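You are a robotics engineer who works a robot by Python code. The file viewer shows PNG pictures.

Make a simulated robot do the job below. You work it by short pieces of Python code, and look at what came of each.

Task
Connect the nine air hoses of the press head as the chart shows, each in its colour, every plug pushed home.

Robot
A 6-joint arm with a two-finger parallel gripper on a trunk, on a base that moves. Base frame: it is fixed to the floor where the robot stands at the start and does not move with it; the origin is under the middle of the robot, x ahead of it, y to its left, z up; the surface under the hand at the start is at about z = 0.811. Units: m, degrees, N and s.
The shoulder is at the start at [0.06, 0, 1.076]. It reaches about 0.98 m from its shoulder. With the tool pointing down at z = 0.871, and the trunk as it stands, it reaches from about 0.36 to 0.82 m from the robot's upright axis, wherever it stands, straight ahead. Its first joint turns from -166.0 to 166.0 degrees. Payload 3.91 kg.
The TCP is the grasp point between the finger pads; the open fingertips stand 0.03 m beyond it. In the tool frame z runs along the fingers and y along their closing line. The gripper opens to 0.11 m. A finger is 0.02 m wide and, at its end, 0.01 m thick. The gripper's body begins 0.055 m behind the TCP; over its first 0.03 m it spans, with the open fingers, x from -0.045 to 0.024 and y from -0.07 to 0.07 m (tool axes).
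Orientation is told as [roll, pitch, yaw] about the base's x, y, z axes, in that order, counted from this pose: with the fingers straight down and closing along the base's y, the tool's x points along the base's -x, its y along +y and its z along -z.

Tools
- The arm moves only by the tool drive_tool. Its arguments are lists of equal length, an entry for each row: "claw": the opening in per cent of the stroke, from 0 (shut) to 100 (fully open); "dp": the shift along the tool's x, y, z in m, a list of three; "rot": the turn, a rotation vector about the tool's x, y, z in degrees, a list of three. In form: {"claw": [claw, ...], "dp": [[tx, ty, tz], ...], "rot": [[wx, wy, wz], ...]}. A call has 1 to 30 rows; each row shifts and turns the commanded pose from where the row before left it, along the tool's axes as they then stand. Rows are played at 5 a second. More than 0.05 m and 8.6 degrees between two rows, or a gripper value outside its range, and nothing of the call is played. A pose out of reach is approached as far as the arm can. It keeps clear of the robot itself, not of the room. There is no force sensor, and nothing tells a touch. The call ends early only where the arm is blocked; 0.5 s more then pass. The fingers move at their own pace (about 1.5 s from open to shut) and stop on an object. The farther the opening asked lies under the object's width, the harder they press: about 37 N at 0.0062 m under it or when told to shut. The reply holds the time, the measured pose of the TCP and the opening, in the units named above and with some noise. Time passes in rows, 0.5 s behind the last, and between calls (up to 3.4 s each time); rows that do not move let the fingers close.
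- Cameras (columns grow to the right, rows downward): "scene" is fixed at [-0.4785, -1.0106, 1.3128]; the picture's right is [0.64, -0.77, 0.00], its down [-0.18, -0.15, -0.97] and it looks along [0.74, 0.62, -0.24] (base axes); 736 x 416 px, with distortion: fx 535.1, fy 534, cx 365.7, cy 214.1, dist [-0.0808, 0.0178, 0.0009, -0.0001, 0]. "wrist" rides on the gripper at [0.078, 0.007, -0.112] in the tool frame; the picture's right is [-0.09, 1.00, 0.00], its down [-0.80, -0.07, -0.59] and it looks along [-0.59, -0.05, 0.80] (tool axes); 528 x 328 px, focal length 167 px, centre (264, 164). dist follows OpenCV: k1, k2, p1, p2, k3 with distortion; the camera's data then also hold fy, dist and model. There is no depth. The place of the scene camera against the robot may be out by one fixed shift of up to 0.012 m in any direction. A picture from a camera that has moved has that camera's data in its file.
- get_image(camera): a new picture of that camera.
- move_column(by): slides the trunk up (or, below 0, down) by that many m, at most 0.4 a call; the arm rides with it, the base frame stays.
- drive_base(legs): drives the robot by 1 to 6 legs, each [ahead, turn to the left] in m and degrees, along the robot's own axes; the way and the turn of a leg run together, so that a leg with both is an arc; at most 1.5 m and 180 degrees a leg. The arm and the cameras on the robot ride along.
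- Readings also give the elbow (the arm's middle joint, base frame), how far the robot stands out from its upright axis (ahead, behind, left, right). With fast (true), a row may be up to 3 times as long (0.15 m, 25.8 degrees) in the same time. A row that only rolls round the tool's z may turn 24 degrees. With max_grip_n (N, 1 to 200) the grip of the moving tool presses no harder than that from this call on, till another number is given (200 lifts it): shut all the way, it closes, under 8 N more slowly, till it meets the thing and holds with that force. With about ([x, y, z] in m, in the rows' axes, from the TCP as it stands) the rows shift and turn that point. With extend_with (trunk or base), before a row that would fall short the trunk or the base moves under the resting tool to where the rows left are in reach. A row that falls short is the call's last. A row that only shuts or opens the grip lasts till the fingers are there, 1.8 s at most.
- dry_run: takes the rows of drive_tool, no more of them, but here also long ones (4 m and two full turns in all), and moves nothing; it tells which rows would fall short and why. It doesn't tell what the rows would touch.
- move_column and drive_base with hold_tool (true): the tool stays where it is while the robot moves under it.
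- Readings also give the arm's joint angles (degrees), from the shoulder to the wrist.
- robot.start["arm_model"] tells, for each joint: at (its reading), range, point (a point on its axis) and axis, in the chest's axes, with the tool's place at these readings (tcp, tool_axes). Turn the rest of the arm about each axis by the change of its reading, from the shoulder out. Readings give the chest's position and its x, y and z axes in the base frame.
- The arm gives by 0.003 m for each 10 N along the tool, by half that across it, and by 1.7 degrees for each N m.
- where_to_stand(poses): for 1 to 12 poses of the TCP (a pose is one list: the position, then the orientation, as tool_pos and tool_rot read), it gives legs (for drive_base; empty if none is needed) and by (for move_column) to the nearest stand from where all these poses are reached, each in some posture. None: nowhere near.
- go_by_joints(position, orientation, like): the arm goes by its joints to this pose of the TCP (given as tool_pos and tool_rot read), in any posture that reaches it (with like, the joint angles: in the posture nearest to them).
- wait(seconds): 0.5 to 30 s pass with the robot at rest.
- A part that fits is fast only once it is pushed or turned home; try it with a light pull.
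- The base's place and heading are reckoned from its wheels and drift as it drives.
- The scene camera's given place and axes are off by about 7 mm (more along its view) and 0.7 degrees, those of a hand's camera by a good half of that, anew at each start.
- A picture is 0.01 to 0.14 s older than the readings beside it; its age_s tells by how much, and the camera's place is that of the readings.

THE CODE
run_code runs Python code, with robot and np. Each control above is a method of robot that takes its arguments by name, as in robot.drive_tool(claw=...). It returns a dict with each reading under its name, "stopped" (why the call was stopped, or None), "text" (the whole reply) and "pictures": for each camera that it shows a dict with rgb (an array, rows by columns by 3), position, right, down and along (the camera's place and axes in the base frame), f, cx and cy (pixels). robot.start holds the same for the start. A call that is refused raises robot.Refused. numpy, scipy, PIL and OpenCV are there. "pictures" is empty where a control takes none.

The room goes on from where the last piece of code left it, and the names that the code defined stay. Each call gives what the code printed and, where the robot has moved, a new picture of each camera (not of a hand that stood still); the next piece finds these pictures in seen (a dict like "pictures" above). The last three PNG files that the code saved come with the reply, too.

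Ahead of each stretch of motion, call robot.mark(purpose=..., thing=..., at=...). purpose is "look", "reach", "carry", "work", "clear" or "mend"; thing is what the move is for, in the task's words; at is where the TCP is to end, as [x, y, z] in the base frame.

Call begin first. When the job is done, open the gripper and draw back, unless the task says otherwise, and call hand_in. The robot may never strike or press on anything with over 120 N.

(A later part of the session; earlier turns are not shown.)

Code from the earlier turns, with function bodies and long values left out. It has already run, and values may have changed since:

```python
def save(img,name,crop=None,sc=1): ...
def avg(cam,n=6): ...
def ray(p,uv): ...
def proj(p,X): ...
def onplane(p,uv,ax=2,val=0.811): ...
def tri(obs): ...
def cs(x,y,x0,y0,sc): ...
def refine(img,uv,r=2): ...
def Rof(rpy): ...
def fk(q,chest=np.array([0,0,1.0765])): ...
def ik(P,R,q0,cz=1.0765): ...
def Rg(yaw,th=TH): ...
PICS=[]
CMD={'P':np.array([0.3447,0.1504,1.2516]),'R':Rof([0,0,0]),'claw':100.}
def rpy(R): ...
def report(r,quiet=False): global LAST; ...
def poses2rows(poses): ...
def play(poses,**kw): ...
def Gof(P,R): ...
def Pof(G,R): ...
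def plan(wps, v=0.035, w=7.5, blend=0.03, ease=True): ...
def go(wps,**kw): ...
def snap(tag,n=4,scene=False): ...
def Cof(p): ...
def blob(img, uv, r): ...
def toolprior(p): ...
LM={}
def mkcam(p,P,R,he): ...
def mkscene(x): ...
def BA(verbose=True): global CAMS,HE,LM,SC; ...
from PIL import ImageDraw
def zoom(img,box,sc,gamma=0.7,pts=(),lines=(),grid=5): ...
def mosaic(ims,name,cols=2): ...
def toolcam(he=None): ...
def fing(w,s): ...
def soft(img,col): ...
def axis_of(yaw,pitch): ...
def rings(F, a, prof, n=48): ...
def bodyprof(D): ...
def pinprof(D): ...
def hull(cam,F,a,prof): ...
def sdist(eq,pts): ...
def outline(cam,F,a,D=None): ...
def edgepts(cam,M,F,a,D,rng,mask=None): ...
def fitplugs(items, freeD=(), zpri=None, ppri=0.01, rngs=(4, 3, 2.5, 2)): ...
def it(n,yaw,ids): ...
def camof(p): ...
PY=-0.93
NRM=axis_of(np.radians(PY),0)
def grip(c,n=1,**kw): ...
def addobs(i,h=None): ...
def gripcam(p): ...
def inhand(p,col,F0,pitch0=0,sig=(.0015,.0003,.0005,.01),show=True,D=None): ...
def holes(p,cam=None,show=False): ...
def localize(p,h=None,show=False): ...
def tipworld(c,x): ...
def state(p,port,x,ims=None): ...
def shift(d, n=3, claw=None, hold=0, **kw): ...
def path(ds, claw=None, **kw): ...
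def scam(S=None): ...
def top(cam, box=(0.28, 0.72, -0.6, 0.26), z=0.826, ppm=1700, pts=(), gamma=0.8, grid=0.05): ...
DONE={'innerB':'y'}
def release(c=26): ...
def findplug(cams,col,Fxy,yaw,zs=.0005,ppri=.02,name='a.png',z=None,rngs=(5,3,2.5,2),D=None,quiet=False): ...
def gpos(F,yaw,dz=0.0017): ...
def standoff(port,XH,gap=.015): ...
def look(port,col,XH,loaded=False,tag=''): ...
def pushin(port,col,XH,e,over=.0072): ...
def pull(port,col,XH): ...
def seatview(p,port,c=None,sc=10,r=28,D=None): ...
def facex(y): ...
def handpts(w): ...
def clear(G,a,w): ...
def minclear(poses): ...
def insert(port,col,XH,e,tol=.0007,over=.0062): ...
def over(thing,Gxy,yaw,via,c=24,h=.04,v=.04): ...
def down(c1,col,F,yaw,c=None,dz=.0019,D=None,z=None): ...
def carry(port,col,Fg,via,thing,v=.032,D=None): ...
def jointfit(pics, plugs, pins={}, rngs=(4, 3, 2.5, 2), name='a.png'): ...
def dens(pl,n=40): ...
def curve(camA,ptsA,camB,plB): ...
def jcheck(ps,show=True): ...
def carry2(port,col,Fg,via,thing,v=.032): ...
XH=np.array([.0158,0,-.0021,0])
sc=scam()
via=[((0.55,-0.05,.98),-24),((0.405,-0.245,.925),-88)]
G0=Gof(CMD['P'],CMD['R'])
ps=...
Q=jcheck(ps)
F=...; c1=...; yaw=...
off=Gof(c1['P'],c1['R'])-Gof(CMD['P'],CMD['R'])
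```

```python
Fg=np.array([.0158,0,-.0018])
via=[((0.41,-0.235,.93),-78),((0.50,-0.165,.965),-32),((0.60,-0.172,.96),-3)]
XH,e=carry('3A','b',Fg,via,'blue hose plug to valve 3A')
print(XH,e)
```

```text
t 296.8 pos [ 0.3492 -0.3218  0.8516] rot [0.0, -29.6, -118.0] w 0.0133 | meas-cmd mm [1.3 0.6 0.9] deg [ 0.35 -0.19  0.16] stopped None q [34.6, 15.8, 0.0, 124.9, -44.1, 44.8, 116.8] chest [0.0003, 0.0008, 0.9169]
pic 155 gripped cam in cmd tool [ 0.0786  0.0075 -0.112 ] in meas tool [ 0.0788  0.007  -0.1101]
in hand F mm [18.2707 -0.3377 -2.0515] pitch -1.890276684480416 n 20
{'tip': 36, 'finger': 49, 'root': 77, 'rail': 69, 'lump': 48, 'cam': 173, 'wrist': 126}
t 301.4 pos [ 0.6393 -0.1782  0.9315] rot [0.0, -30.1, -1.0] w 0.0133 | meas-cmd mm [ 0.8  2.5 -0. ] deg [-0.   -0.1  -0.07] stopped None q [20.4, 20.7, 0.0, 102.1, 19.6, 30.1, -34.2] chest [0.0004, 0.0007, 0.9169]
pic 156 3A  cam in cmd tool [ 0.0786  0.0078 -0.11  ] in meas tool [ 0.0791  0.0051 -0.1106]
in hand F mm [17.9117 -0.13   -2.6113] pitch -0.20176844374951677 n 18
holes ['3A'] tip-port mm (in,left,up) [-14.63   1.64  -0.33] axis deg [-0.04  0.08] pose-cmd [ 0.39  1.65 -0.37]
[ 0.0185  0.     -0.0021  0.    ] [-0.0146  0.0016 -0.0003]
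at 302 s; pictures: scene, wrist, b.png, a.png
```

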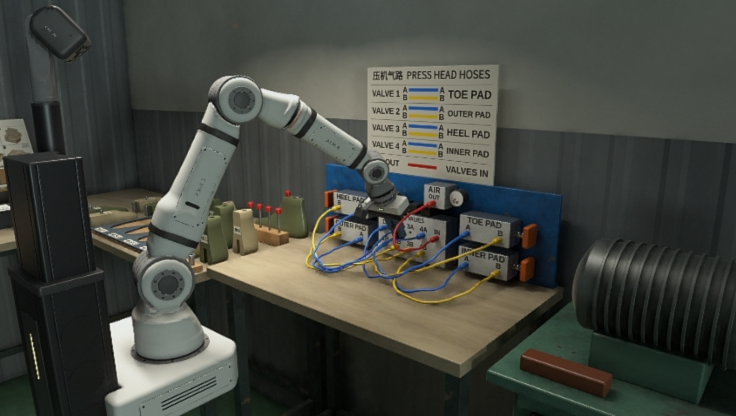

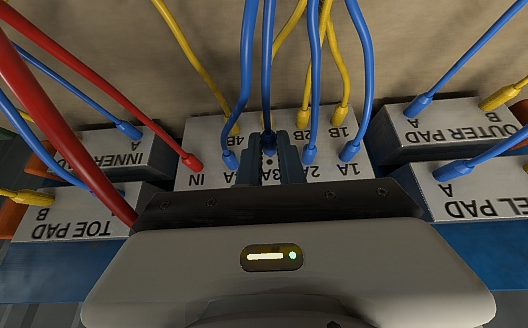

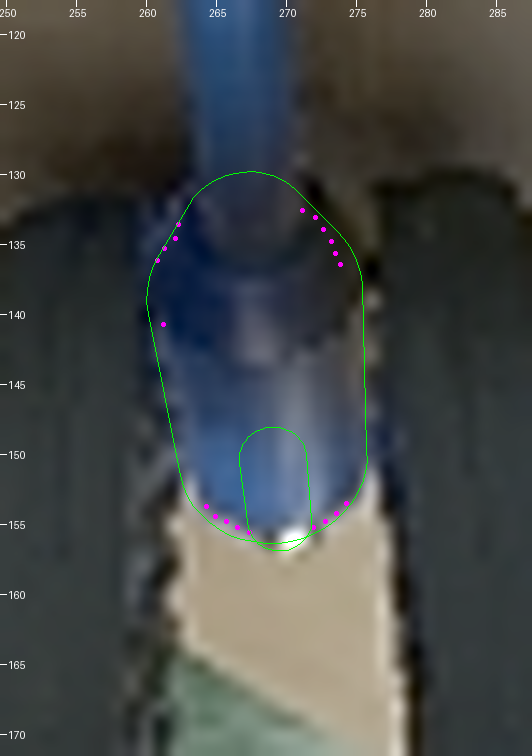

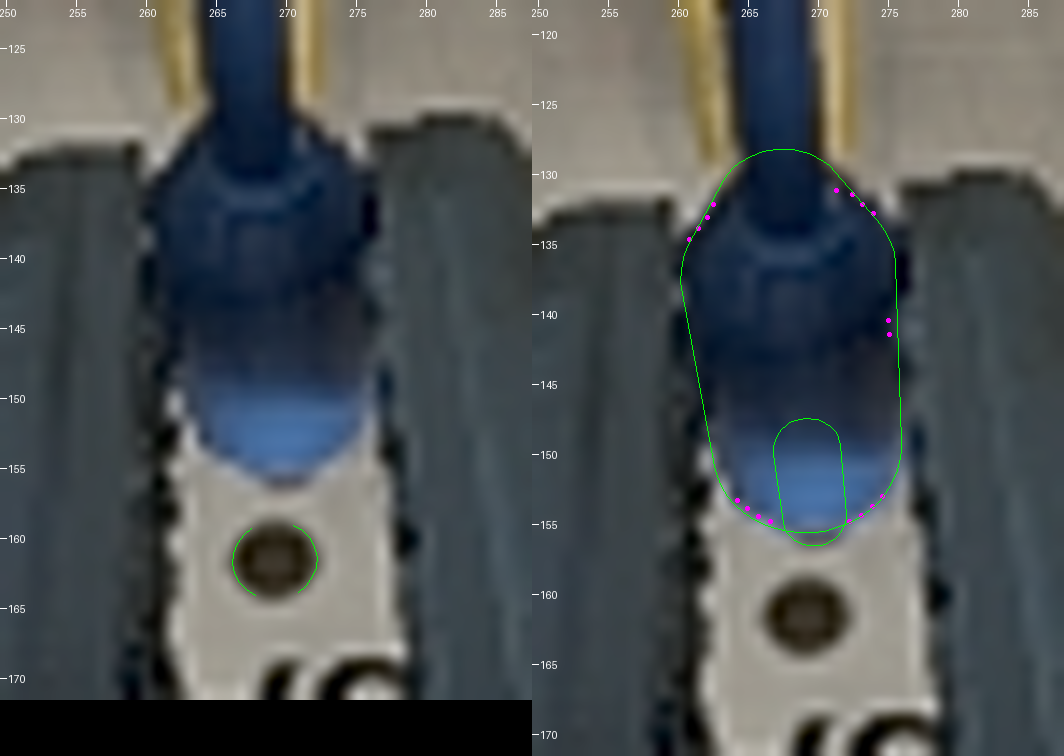

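```python
ims=[]
for i in (140,148,156):
    x,im=inhand(PICS[i],'b',[.0158,0,-.0018]);ims.append(zoom(PICS[i]['rgb'],(255,122,282,168),12))
mosaic(ims,'a.png',3)
XH=np.array([.016,0,-.0018,0])
e=state(PICS[-1],'3A',XH)
```

```text
in hand F mm [16.0026 -0.1706 -1.9534] pitch -0.23108577796230573 n 15
in hand F mm [15.8299 -0.0792 -2.2155] pitch -0.3404161905422816 n 17
in hand F mm [16.7244 -0.0755 -2.0066] pitch -0.41198544373590074 n 17
holes ['3A'] tip-port mm (in,left,up) [-17.11   1.64  -0.08] axis deg [-0.04  0.08] pose-cmd [ 0.39  1.65 -0.37]
at 302 s; pictures: a.png
```

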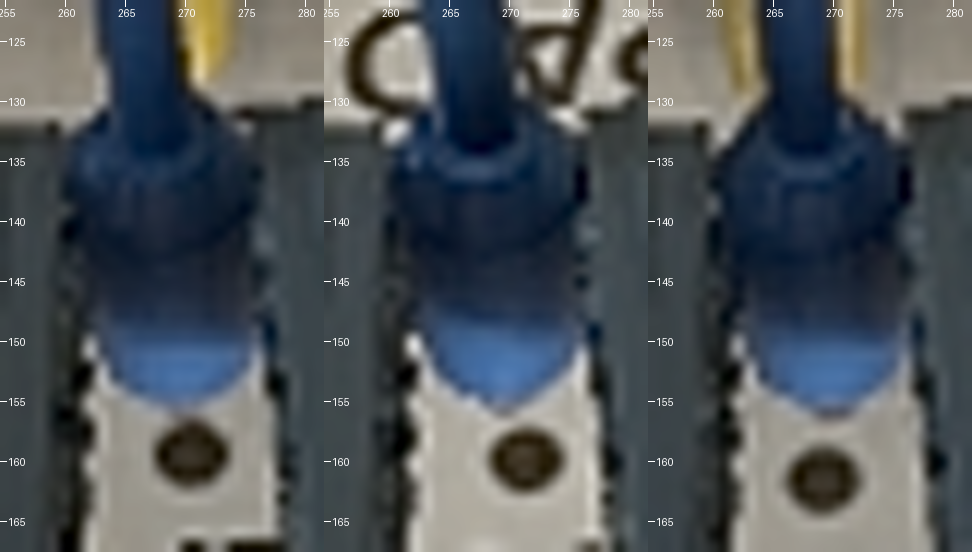

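```python
XH=np.array([.0163,0,-.0018,0])
e=state(PICS[-1],'3A',XH);e[1]*=1.1
e=insert('3A','b',XH,e,over=.0072)
```

```text
holes ['3A'] tip-port mm (in,left,up) [-16.81   1.64  -0.08] axis deg [-0.04  0.08] pose-cmd [ 0.39  1.65 -0.37]
t 302.5 pos [ 0.6537 -0.1818  0.9324] rot [0.0, -30.1, -0.9] w 0.0133 | meas-cmd mm [0.7 0.6 0.8] deg [-0.   -0.1   0.03] stopped None q [20.1, 22.4, 0.0, 99.3, 18.7, 30.9, -33.0] chest [0.0005, 0.0006, 0.9169]
pic 157 3A mouth cam in cmd tool [ 0.0776  0.0078 -0.1106] in meas tool [ 0.0784  0.0073 -0.1103]
in hand F mm [16.3856 -0.1378 -1.875 ] pitch -0.11128271085155476 n 17
holes [] tip-port mm (in,left,up) [-2.13 -0.77  0.41] axis deg [0.06 0.07] pose-cmd [0.44 0.63 0.08]
t 303.8 pos [ 0.6607 -0.1823  0.9307] rot [0.0, -29.9, -0.8] w 0.0133 | meas-cmd mm [-2.  -0.3 -0.6] deg [0.   0.1  0.13] stopped None q [19.8, 23.6, 0.0, 97.7, 18.1, 31.5, -32.2] chest [0.0001, 0.0007, 0.9169]
pic 158 3A half cam in cmd tool [ 0.0782  0.0062 -0.1105] in meas tool [ 0.0764  0.0068 -0.1099]
in hand F mm [16.5546 -0.0646 -1.9227] pitch -0.17992530126532758 n 16
holes [] tip-port mm (in,left,up) [ 6.07 -0.98 -1.  ] axis deg [ 0.15 -0.1 ] pose-cmd [-1.   -0.14 -0.95]
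t 305.1 pos [ 0.6704 -0.1805  0.9315] rot [0.1, -29.2, -0.9] w 0.0133 | meas-cmd mm [-5.9  1.7  0.2] deg [0.1  0.8  0.08] stopped None q [19.4, 25.1, 0.0, 95.1, 16.4, 33.0, -30.1] chest [-0.0025, 0.0001, 0.9164]
pic 159 3A home cam in cmd tool [ 0.0816  0.008  -0.1146] in meas tool [ 0.0781  0.0066 -0.1103]
in hand F mm [16.8817 -0.0941 -2.0611] pitch -0.20482667762787643 n 20
holes [] tip-port mm (in,left,up) [14.53  0.69 -1.05] axis deg [ 0.   -0.84] pose-cmd [-6.11  1.69 -0.62]
at 305 s; pictures: scene, wrist, a.png
```

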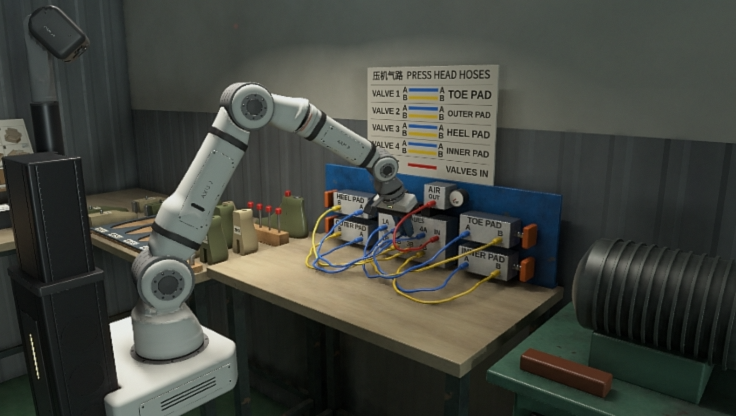

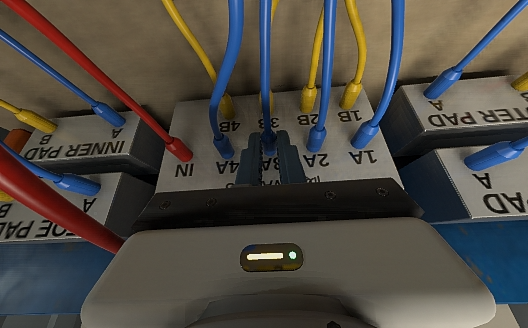

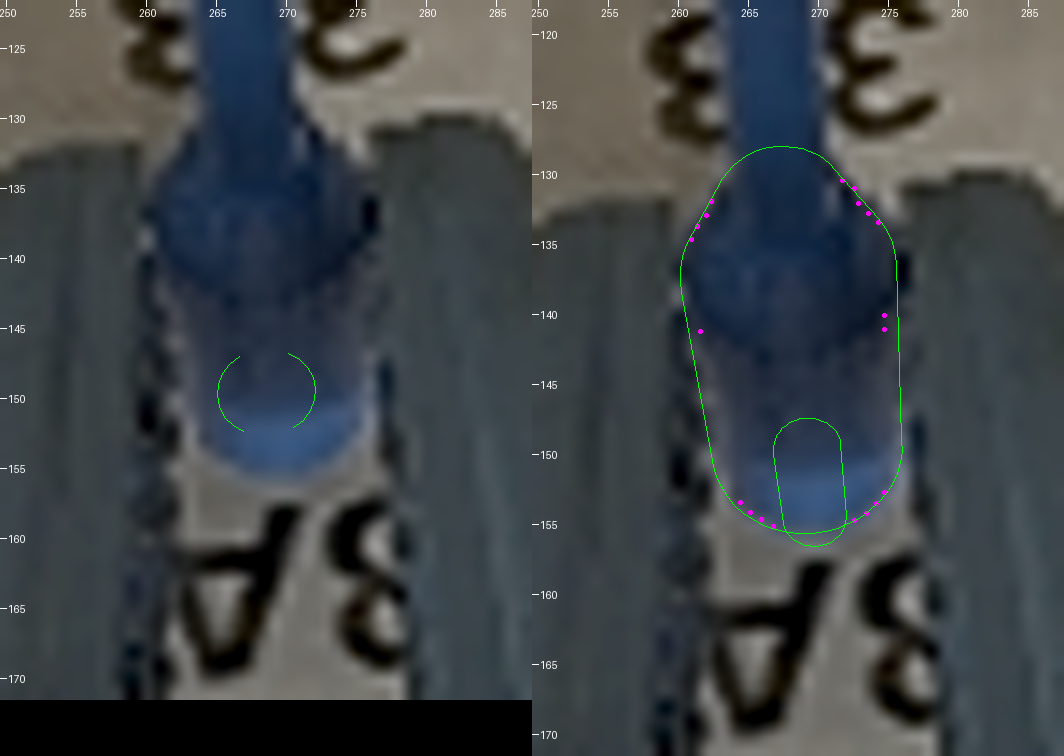

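```python
e,x=pull('3A','b',XH)
ims=[zoom(PICS[i]['rgb'],(255,122,282,170),12) for i in (143,144,159,160)]
mosaic(ims,'b.png',4)
```

```text
t 305.8 pos [ 0.6699 -0.1805  0.931 ] rot [-0.1, -30.1, -0.9] w 0.0133 | meas-cmd mm [ 1.9  1.6 -0.3] deg [-0.09 -0.1  -0.02] stopped None q [19.5, 24.5, 0.0, 96.2, 17.5, 31.7, -31.2] chest [0.0003, 0.0003, 0.916]
pic 160 3A pull cam in cmd tool [ 0.0757  0.0075 -0.1095] in meas tool [ 0.077   0.0057 -0.1109]
in hand F mm [16.9108 -0.0058 -2.1192] pitch -0.22309319351996537 n 20
holes [] tip-port mm (in,left,up) [14.79  0.24 -0.35] axis deg [-0.03  0.06] pose-cmd [ 2.44  1.13 -0.39]
at 306 s; pictures: scene, wrist, a.png, b.png
```

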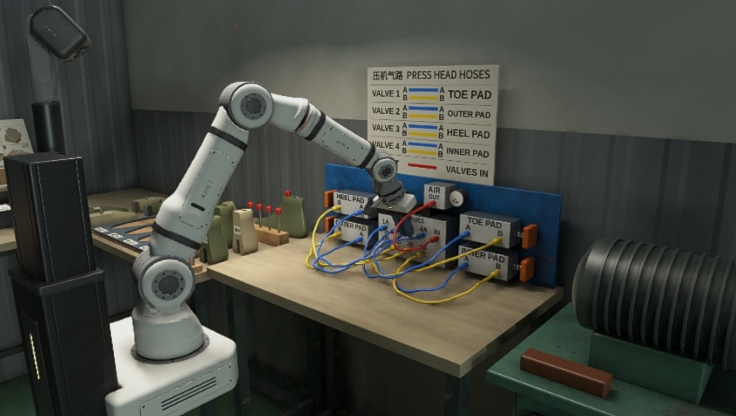

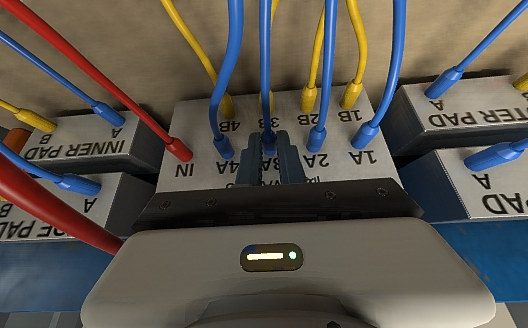

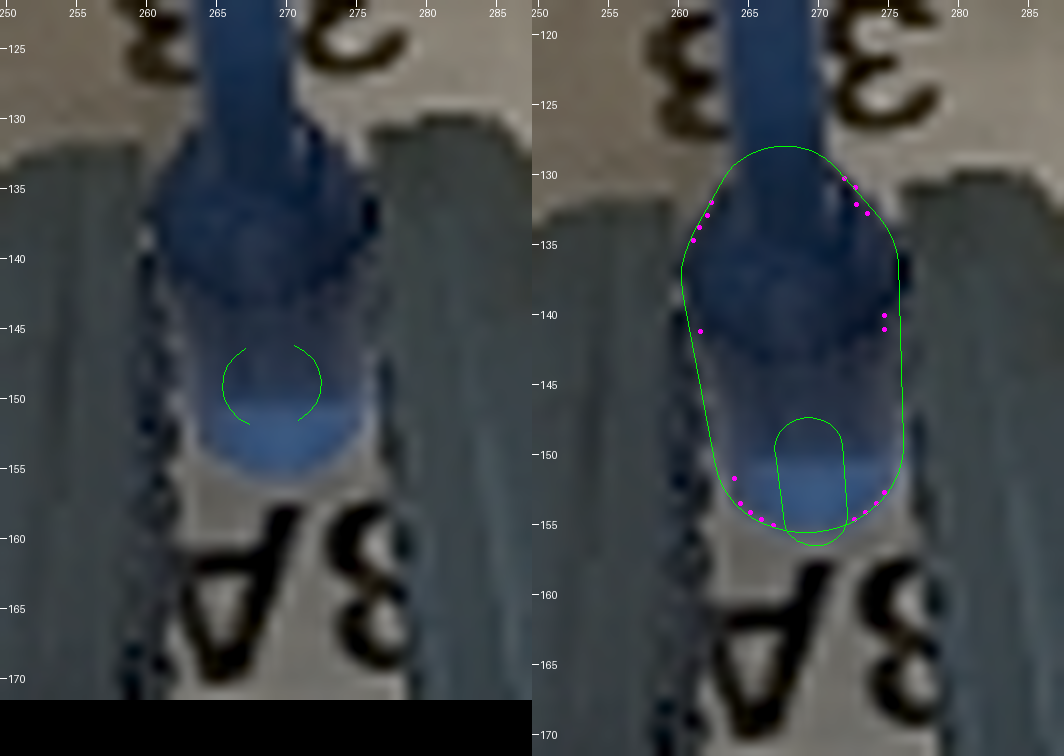

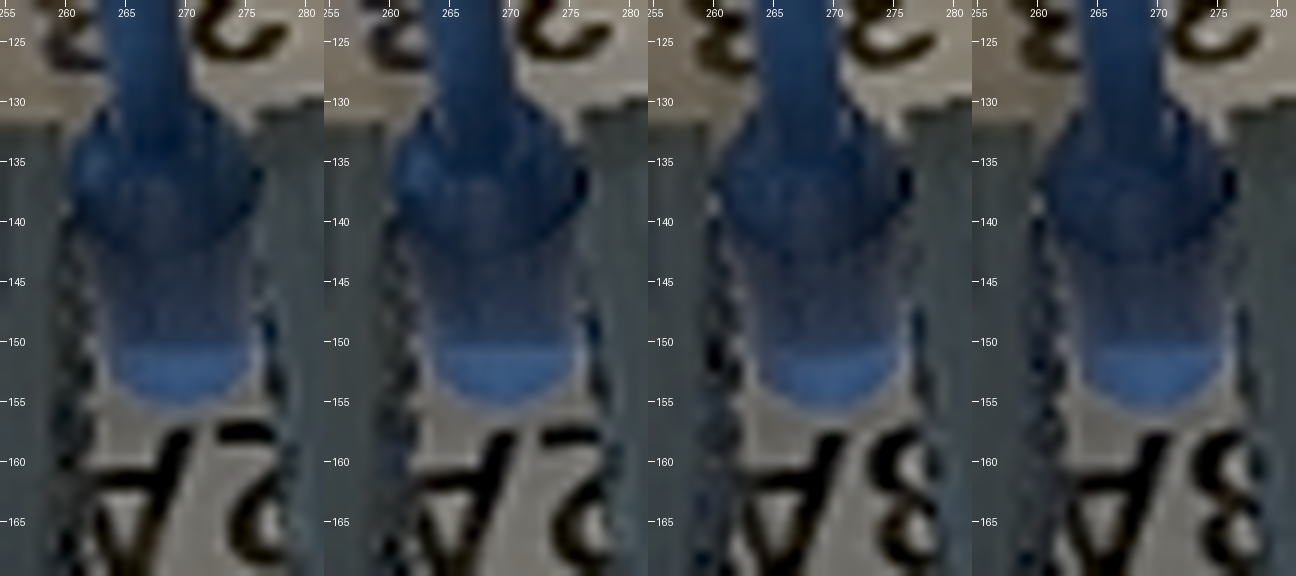

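```python
DONE['3A']='b'
release(20)
G0=Gof(CMD['P'],CMD['R'])
Ge=np.array([0.535,-0.13,1.0])
robot.mark(purpose='clear',thing='connected hoses',at=list(Pof(Ge,Rg(PY))))
ps=plan([(G0+[-.022,0,.036],(0,-30,PY),20),((0.615,-0.16,.98),(0,-30,PY),35),(Ge,(0,-30,PY),100)],v=.03,blend=.03)
print(minclear(ps));play(ps)
p=snap('final');sc=scam()
zoom(sc['rgb'],(295,175,545,315),5,grid=0).save('a.png')
zoom(p['rgb'],(60,40,470,200),3.2,grid=0).save('b.png')
zoom(sc['rgb'],(360,60,505,190),7,grid=0).save('c.png')
print(DONE,len(DONE))
```

```text
t 306.6 pos [ 0.669  -0.1818  0.9315] rot [0.3, -29.8, -1.0] w 0.0224 | meas-cmd mm [1.  0.3 0.2] deg [0.26 0.2  0.08] stopped None q [19.6, 24.5, 0.0, 96.2, 17.9, 32.1, -31.6] chest [0.0, 0.0004, 0.916]
{'tip': 11, 'finger': 24, 'root': 52, 'rail': 44, 'lump': 23, 'cam': 148, 'wrist': 101}
t 308.9 pos [ 0.5218 -0.1294  1.023 ] rot [0.7, -30.1, -1.4] w 0.1099 | meas-cmd mm [-0.2  0.4  0.5] deg [ 0.6  -0.11 -0.12] stopped None q [19.8, -1.3, 0.0, 115.5, 15.8, 38.2, -28.7] chest [0.0001, 0.0004, 0.916]
pic 161 final cam in cmd tool [ 0.0771  0.0058 -0.1102] in meas tool [ 0.077   0.0058 -0.1097]
{'innerB': 'y', '4B': 'y', 'innerA': 'b', '4A': 'b', 'IN': 'r', 'air': 'r', '1B': 'y', 'toeB': 'y', 'toeA': 'b', '1A': 'b', 'outerB': 'y', '2B': 'y', 'heelB': 'y', '3B': 'y', 'outerA': 'b', '2A': 'b', 'heelA': 'b', '3A': 'b'} 18
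at 309 s; pictures: scene, wrist, a.png, b.png, c.png
```

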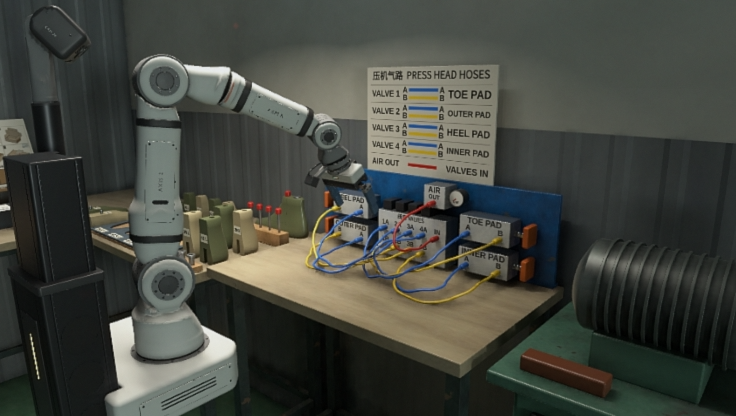

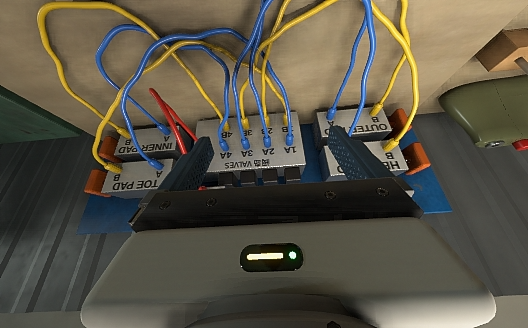

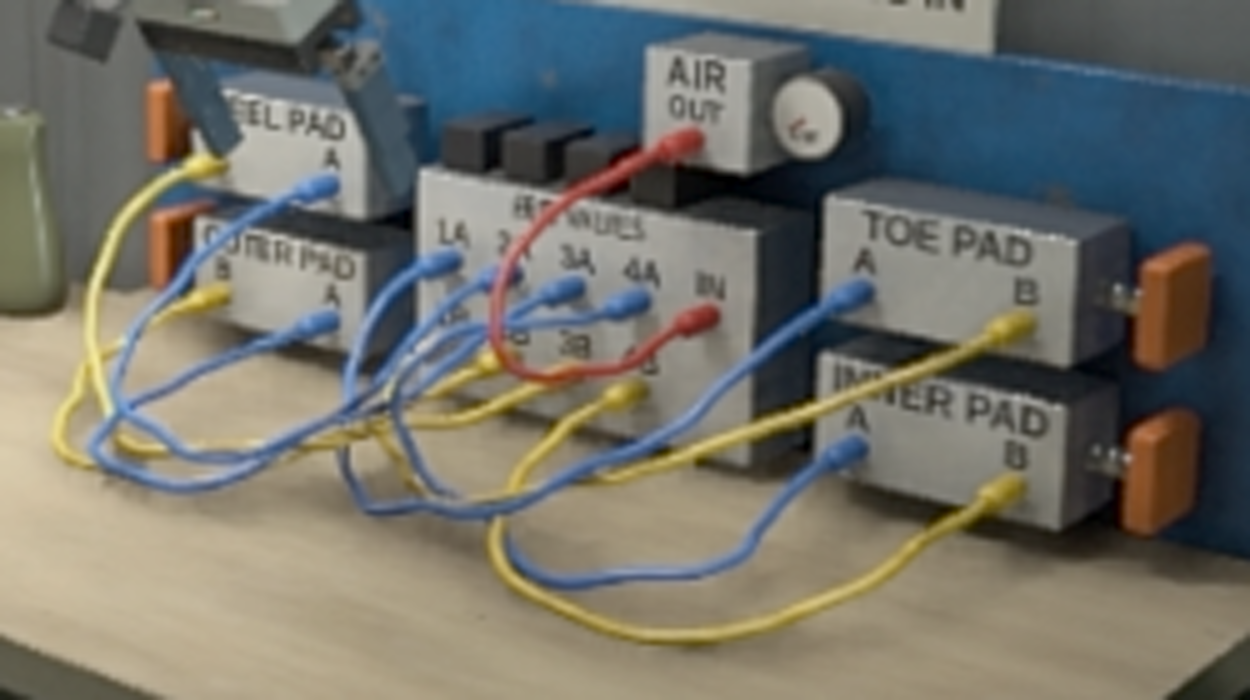

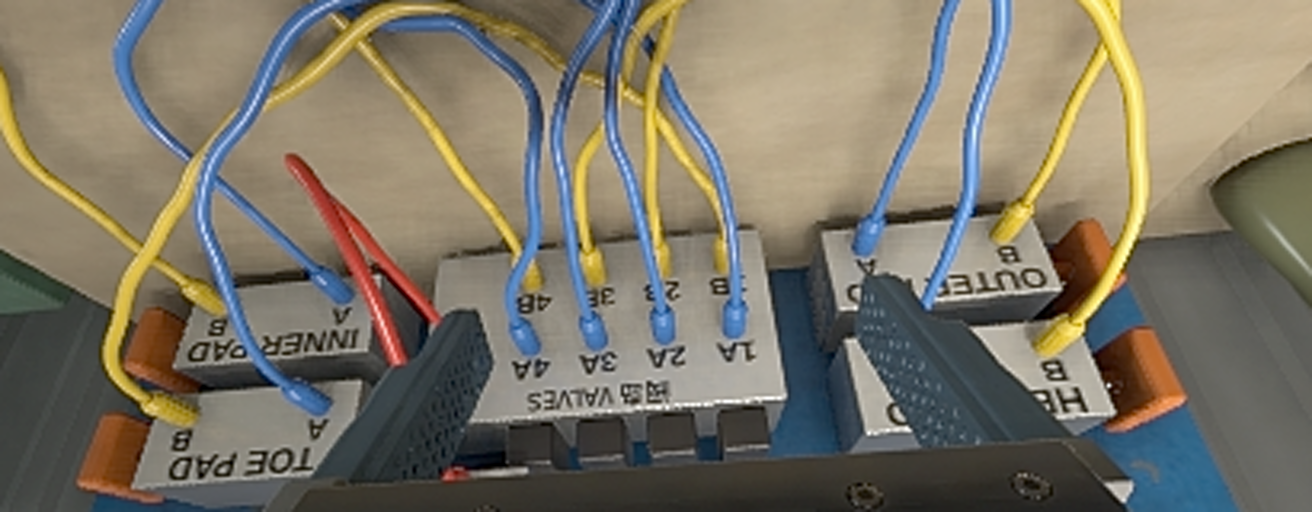

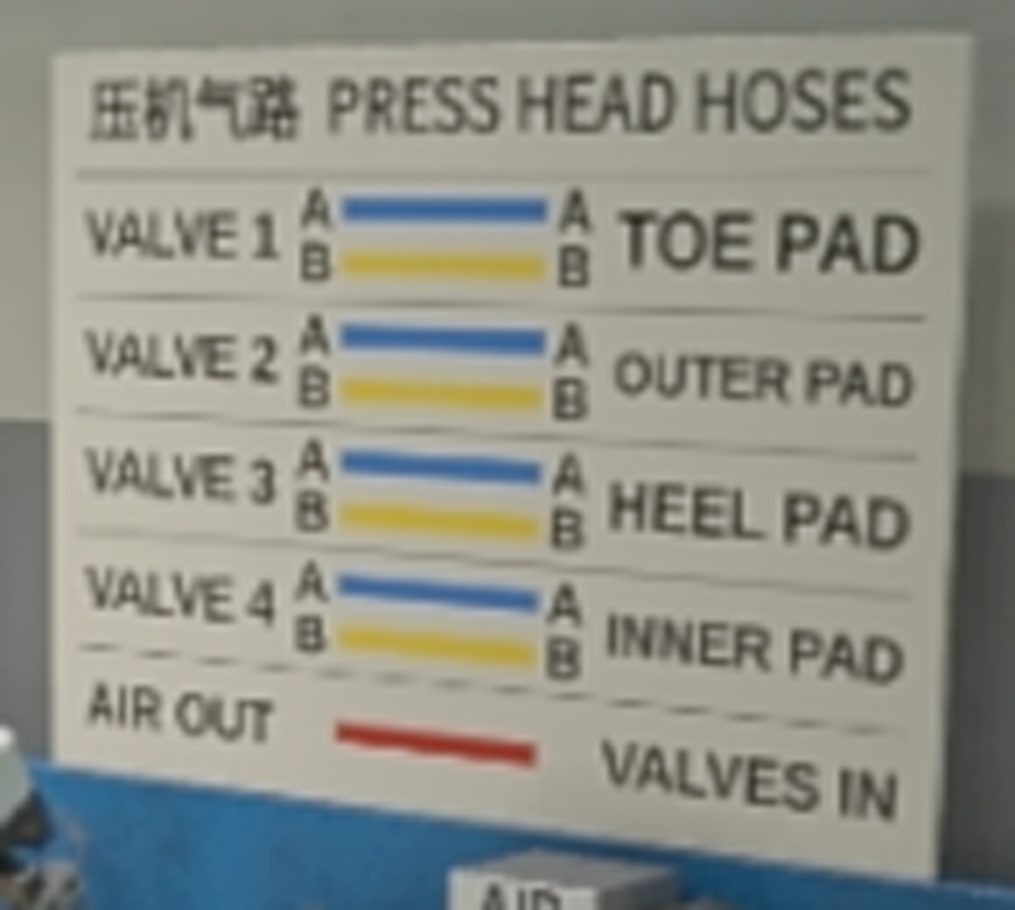

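```python
sel={'1A':160,'2A':160,'3A':161,'4A':160,'IN':160,'1B':160,'2B':160,'3B':161,'4B':144,'innerA':160,'innerB':160,'toeA':161,'toeB':161,'outerA':160,'outerB':160,'heelA':160,'heelB':161,'air':144}
ims=[]
for k,i in sel.items():
    c=localize(PICS[i]);r=22 if i!=161 else 15
    u=proj(c,LM[k]-NRM*.01)[0]
    im=zoom(PICS[i]['rgb'],(u[0]-r,u[1]-r,u[0]+r,u[1]+r),10,grid=0,lines=outline(c,LM[k],NRM,None)[:1]).resize((260,260))
    ImageDraw.Draw(im).text((3,3),k,fill=(255,0,255));ims.append(im)
mosaic(ims,'a.png',6)
s0=robot.start['pictures']['scene']['rgb']
mosaic([zoom(s0,(0,130,736,416),2,grid=0),zoom(sc['rgb'],(0,130,736,416),2,grid=0)],'b.png',1)
```

```text
at 309 s; pictures: a.png, b.png
```

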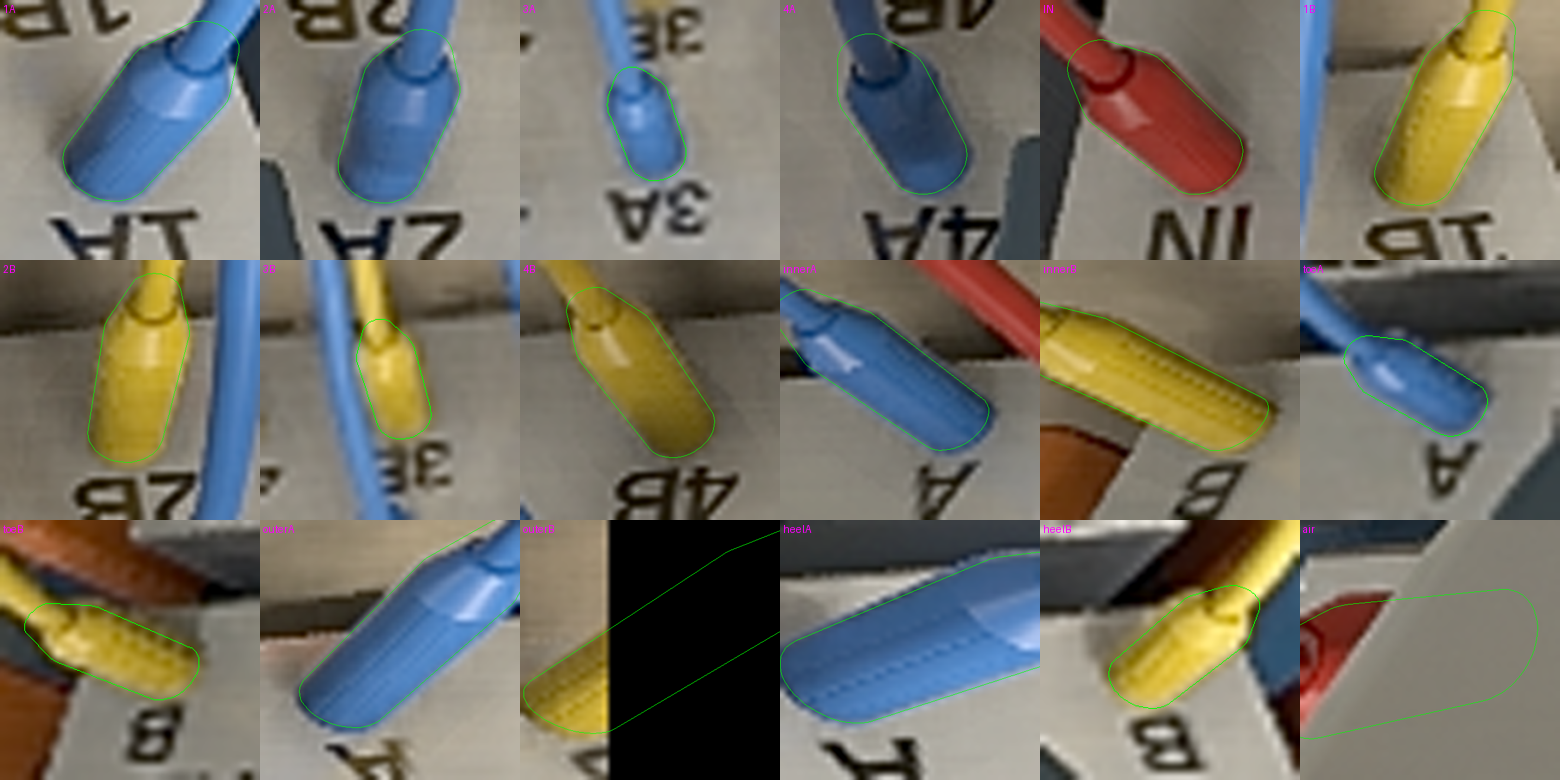

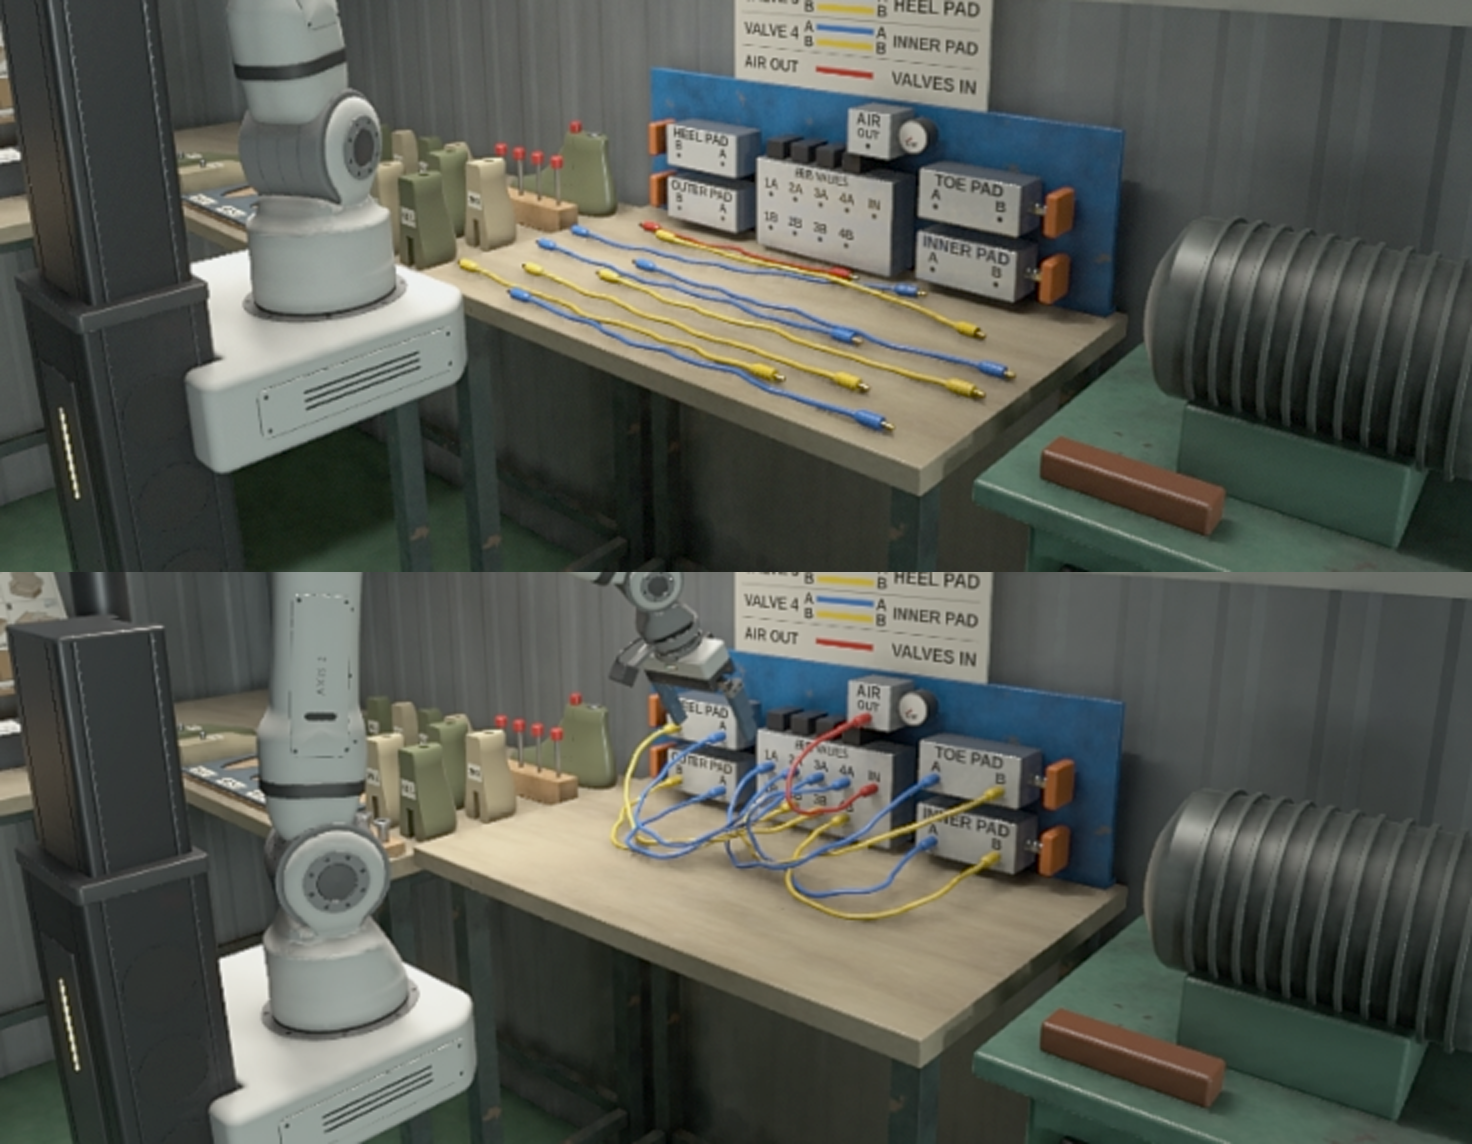

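```python
ims=[]
for k,c,r in [('outerB',localize(PICS[161]),16),('outerB',localize(PICS[152]),22),('air',localize(PICS[148]),34),('air',sc,12),('IN',sc,12),('toeA',sc,12)]:
    u=proj(c,LM[k]-NRM*.01)[0]
    im=zoom(c['rgb'],(u[0]-r,u[1]-r,u[0]+r,u[1]+r),14,grid=0,lines=outline(c,LM[k],NRM,None)[:1]).resize((380,380))
    ImageDraw.Draw(im).text((3,3),k,fill=(255,0,255));ims.append(im)
mosaic(ims,'a.png',3)
```

```text
at 309 s; pictures: a.png
```

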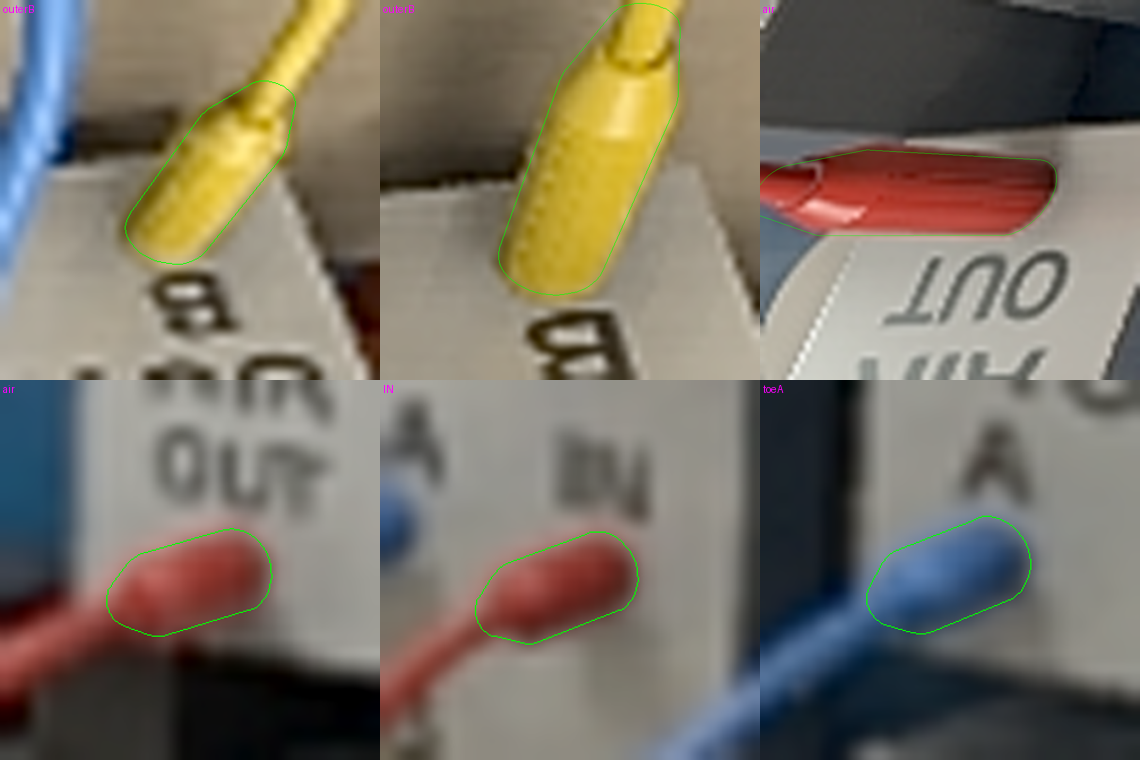

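Request:
hand_in()

```text
Handed in.
```

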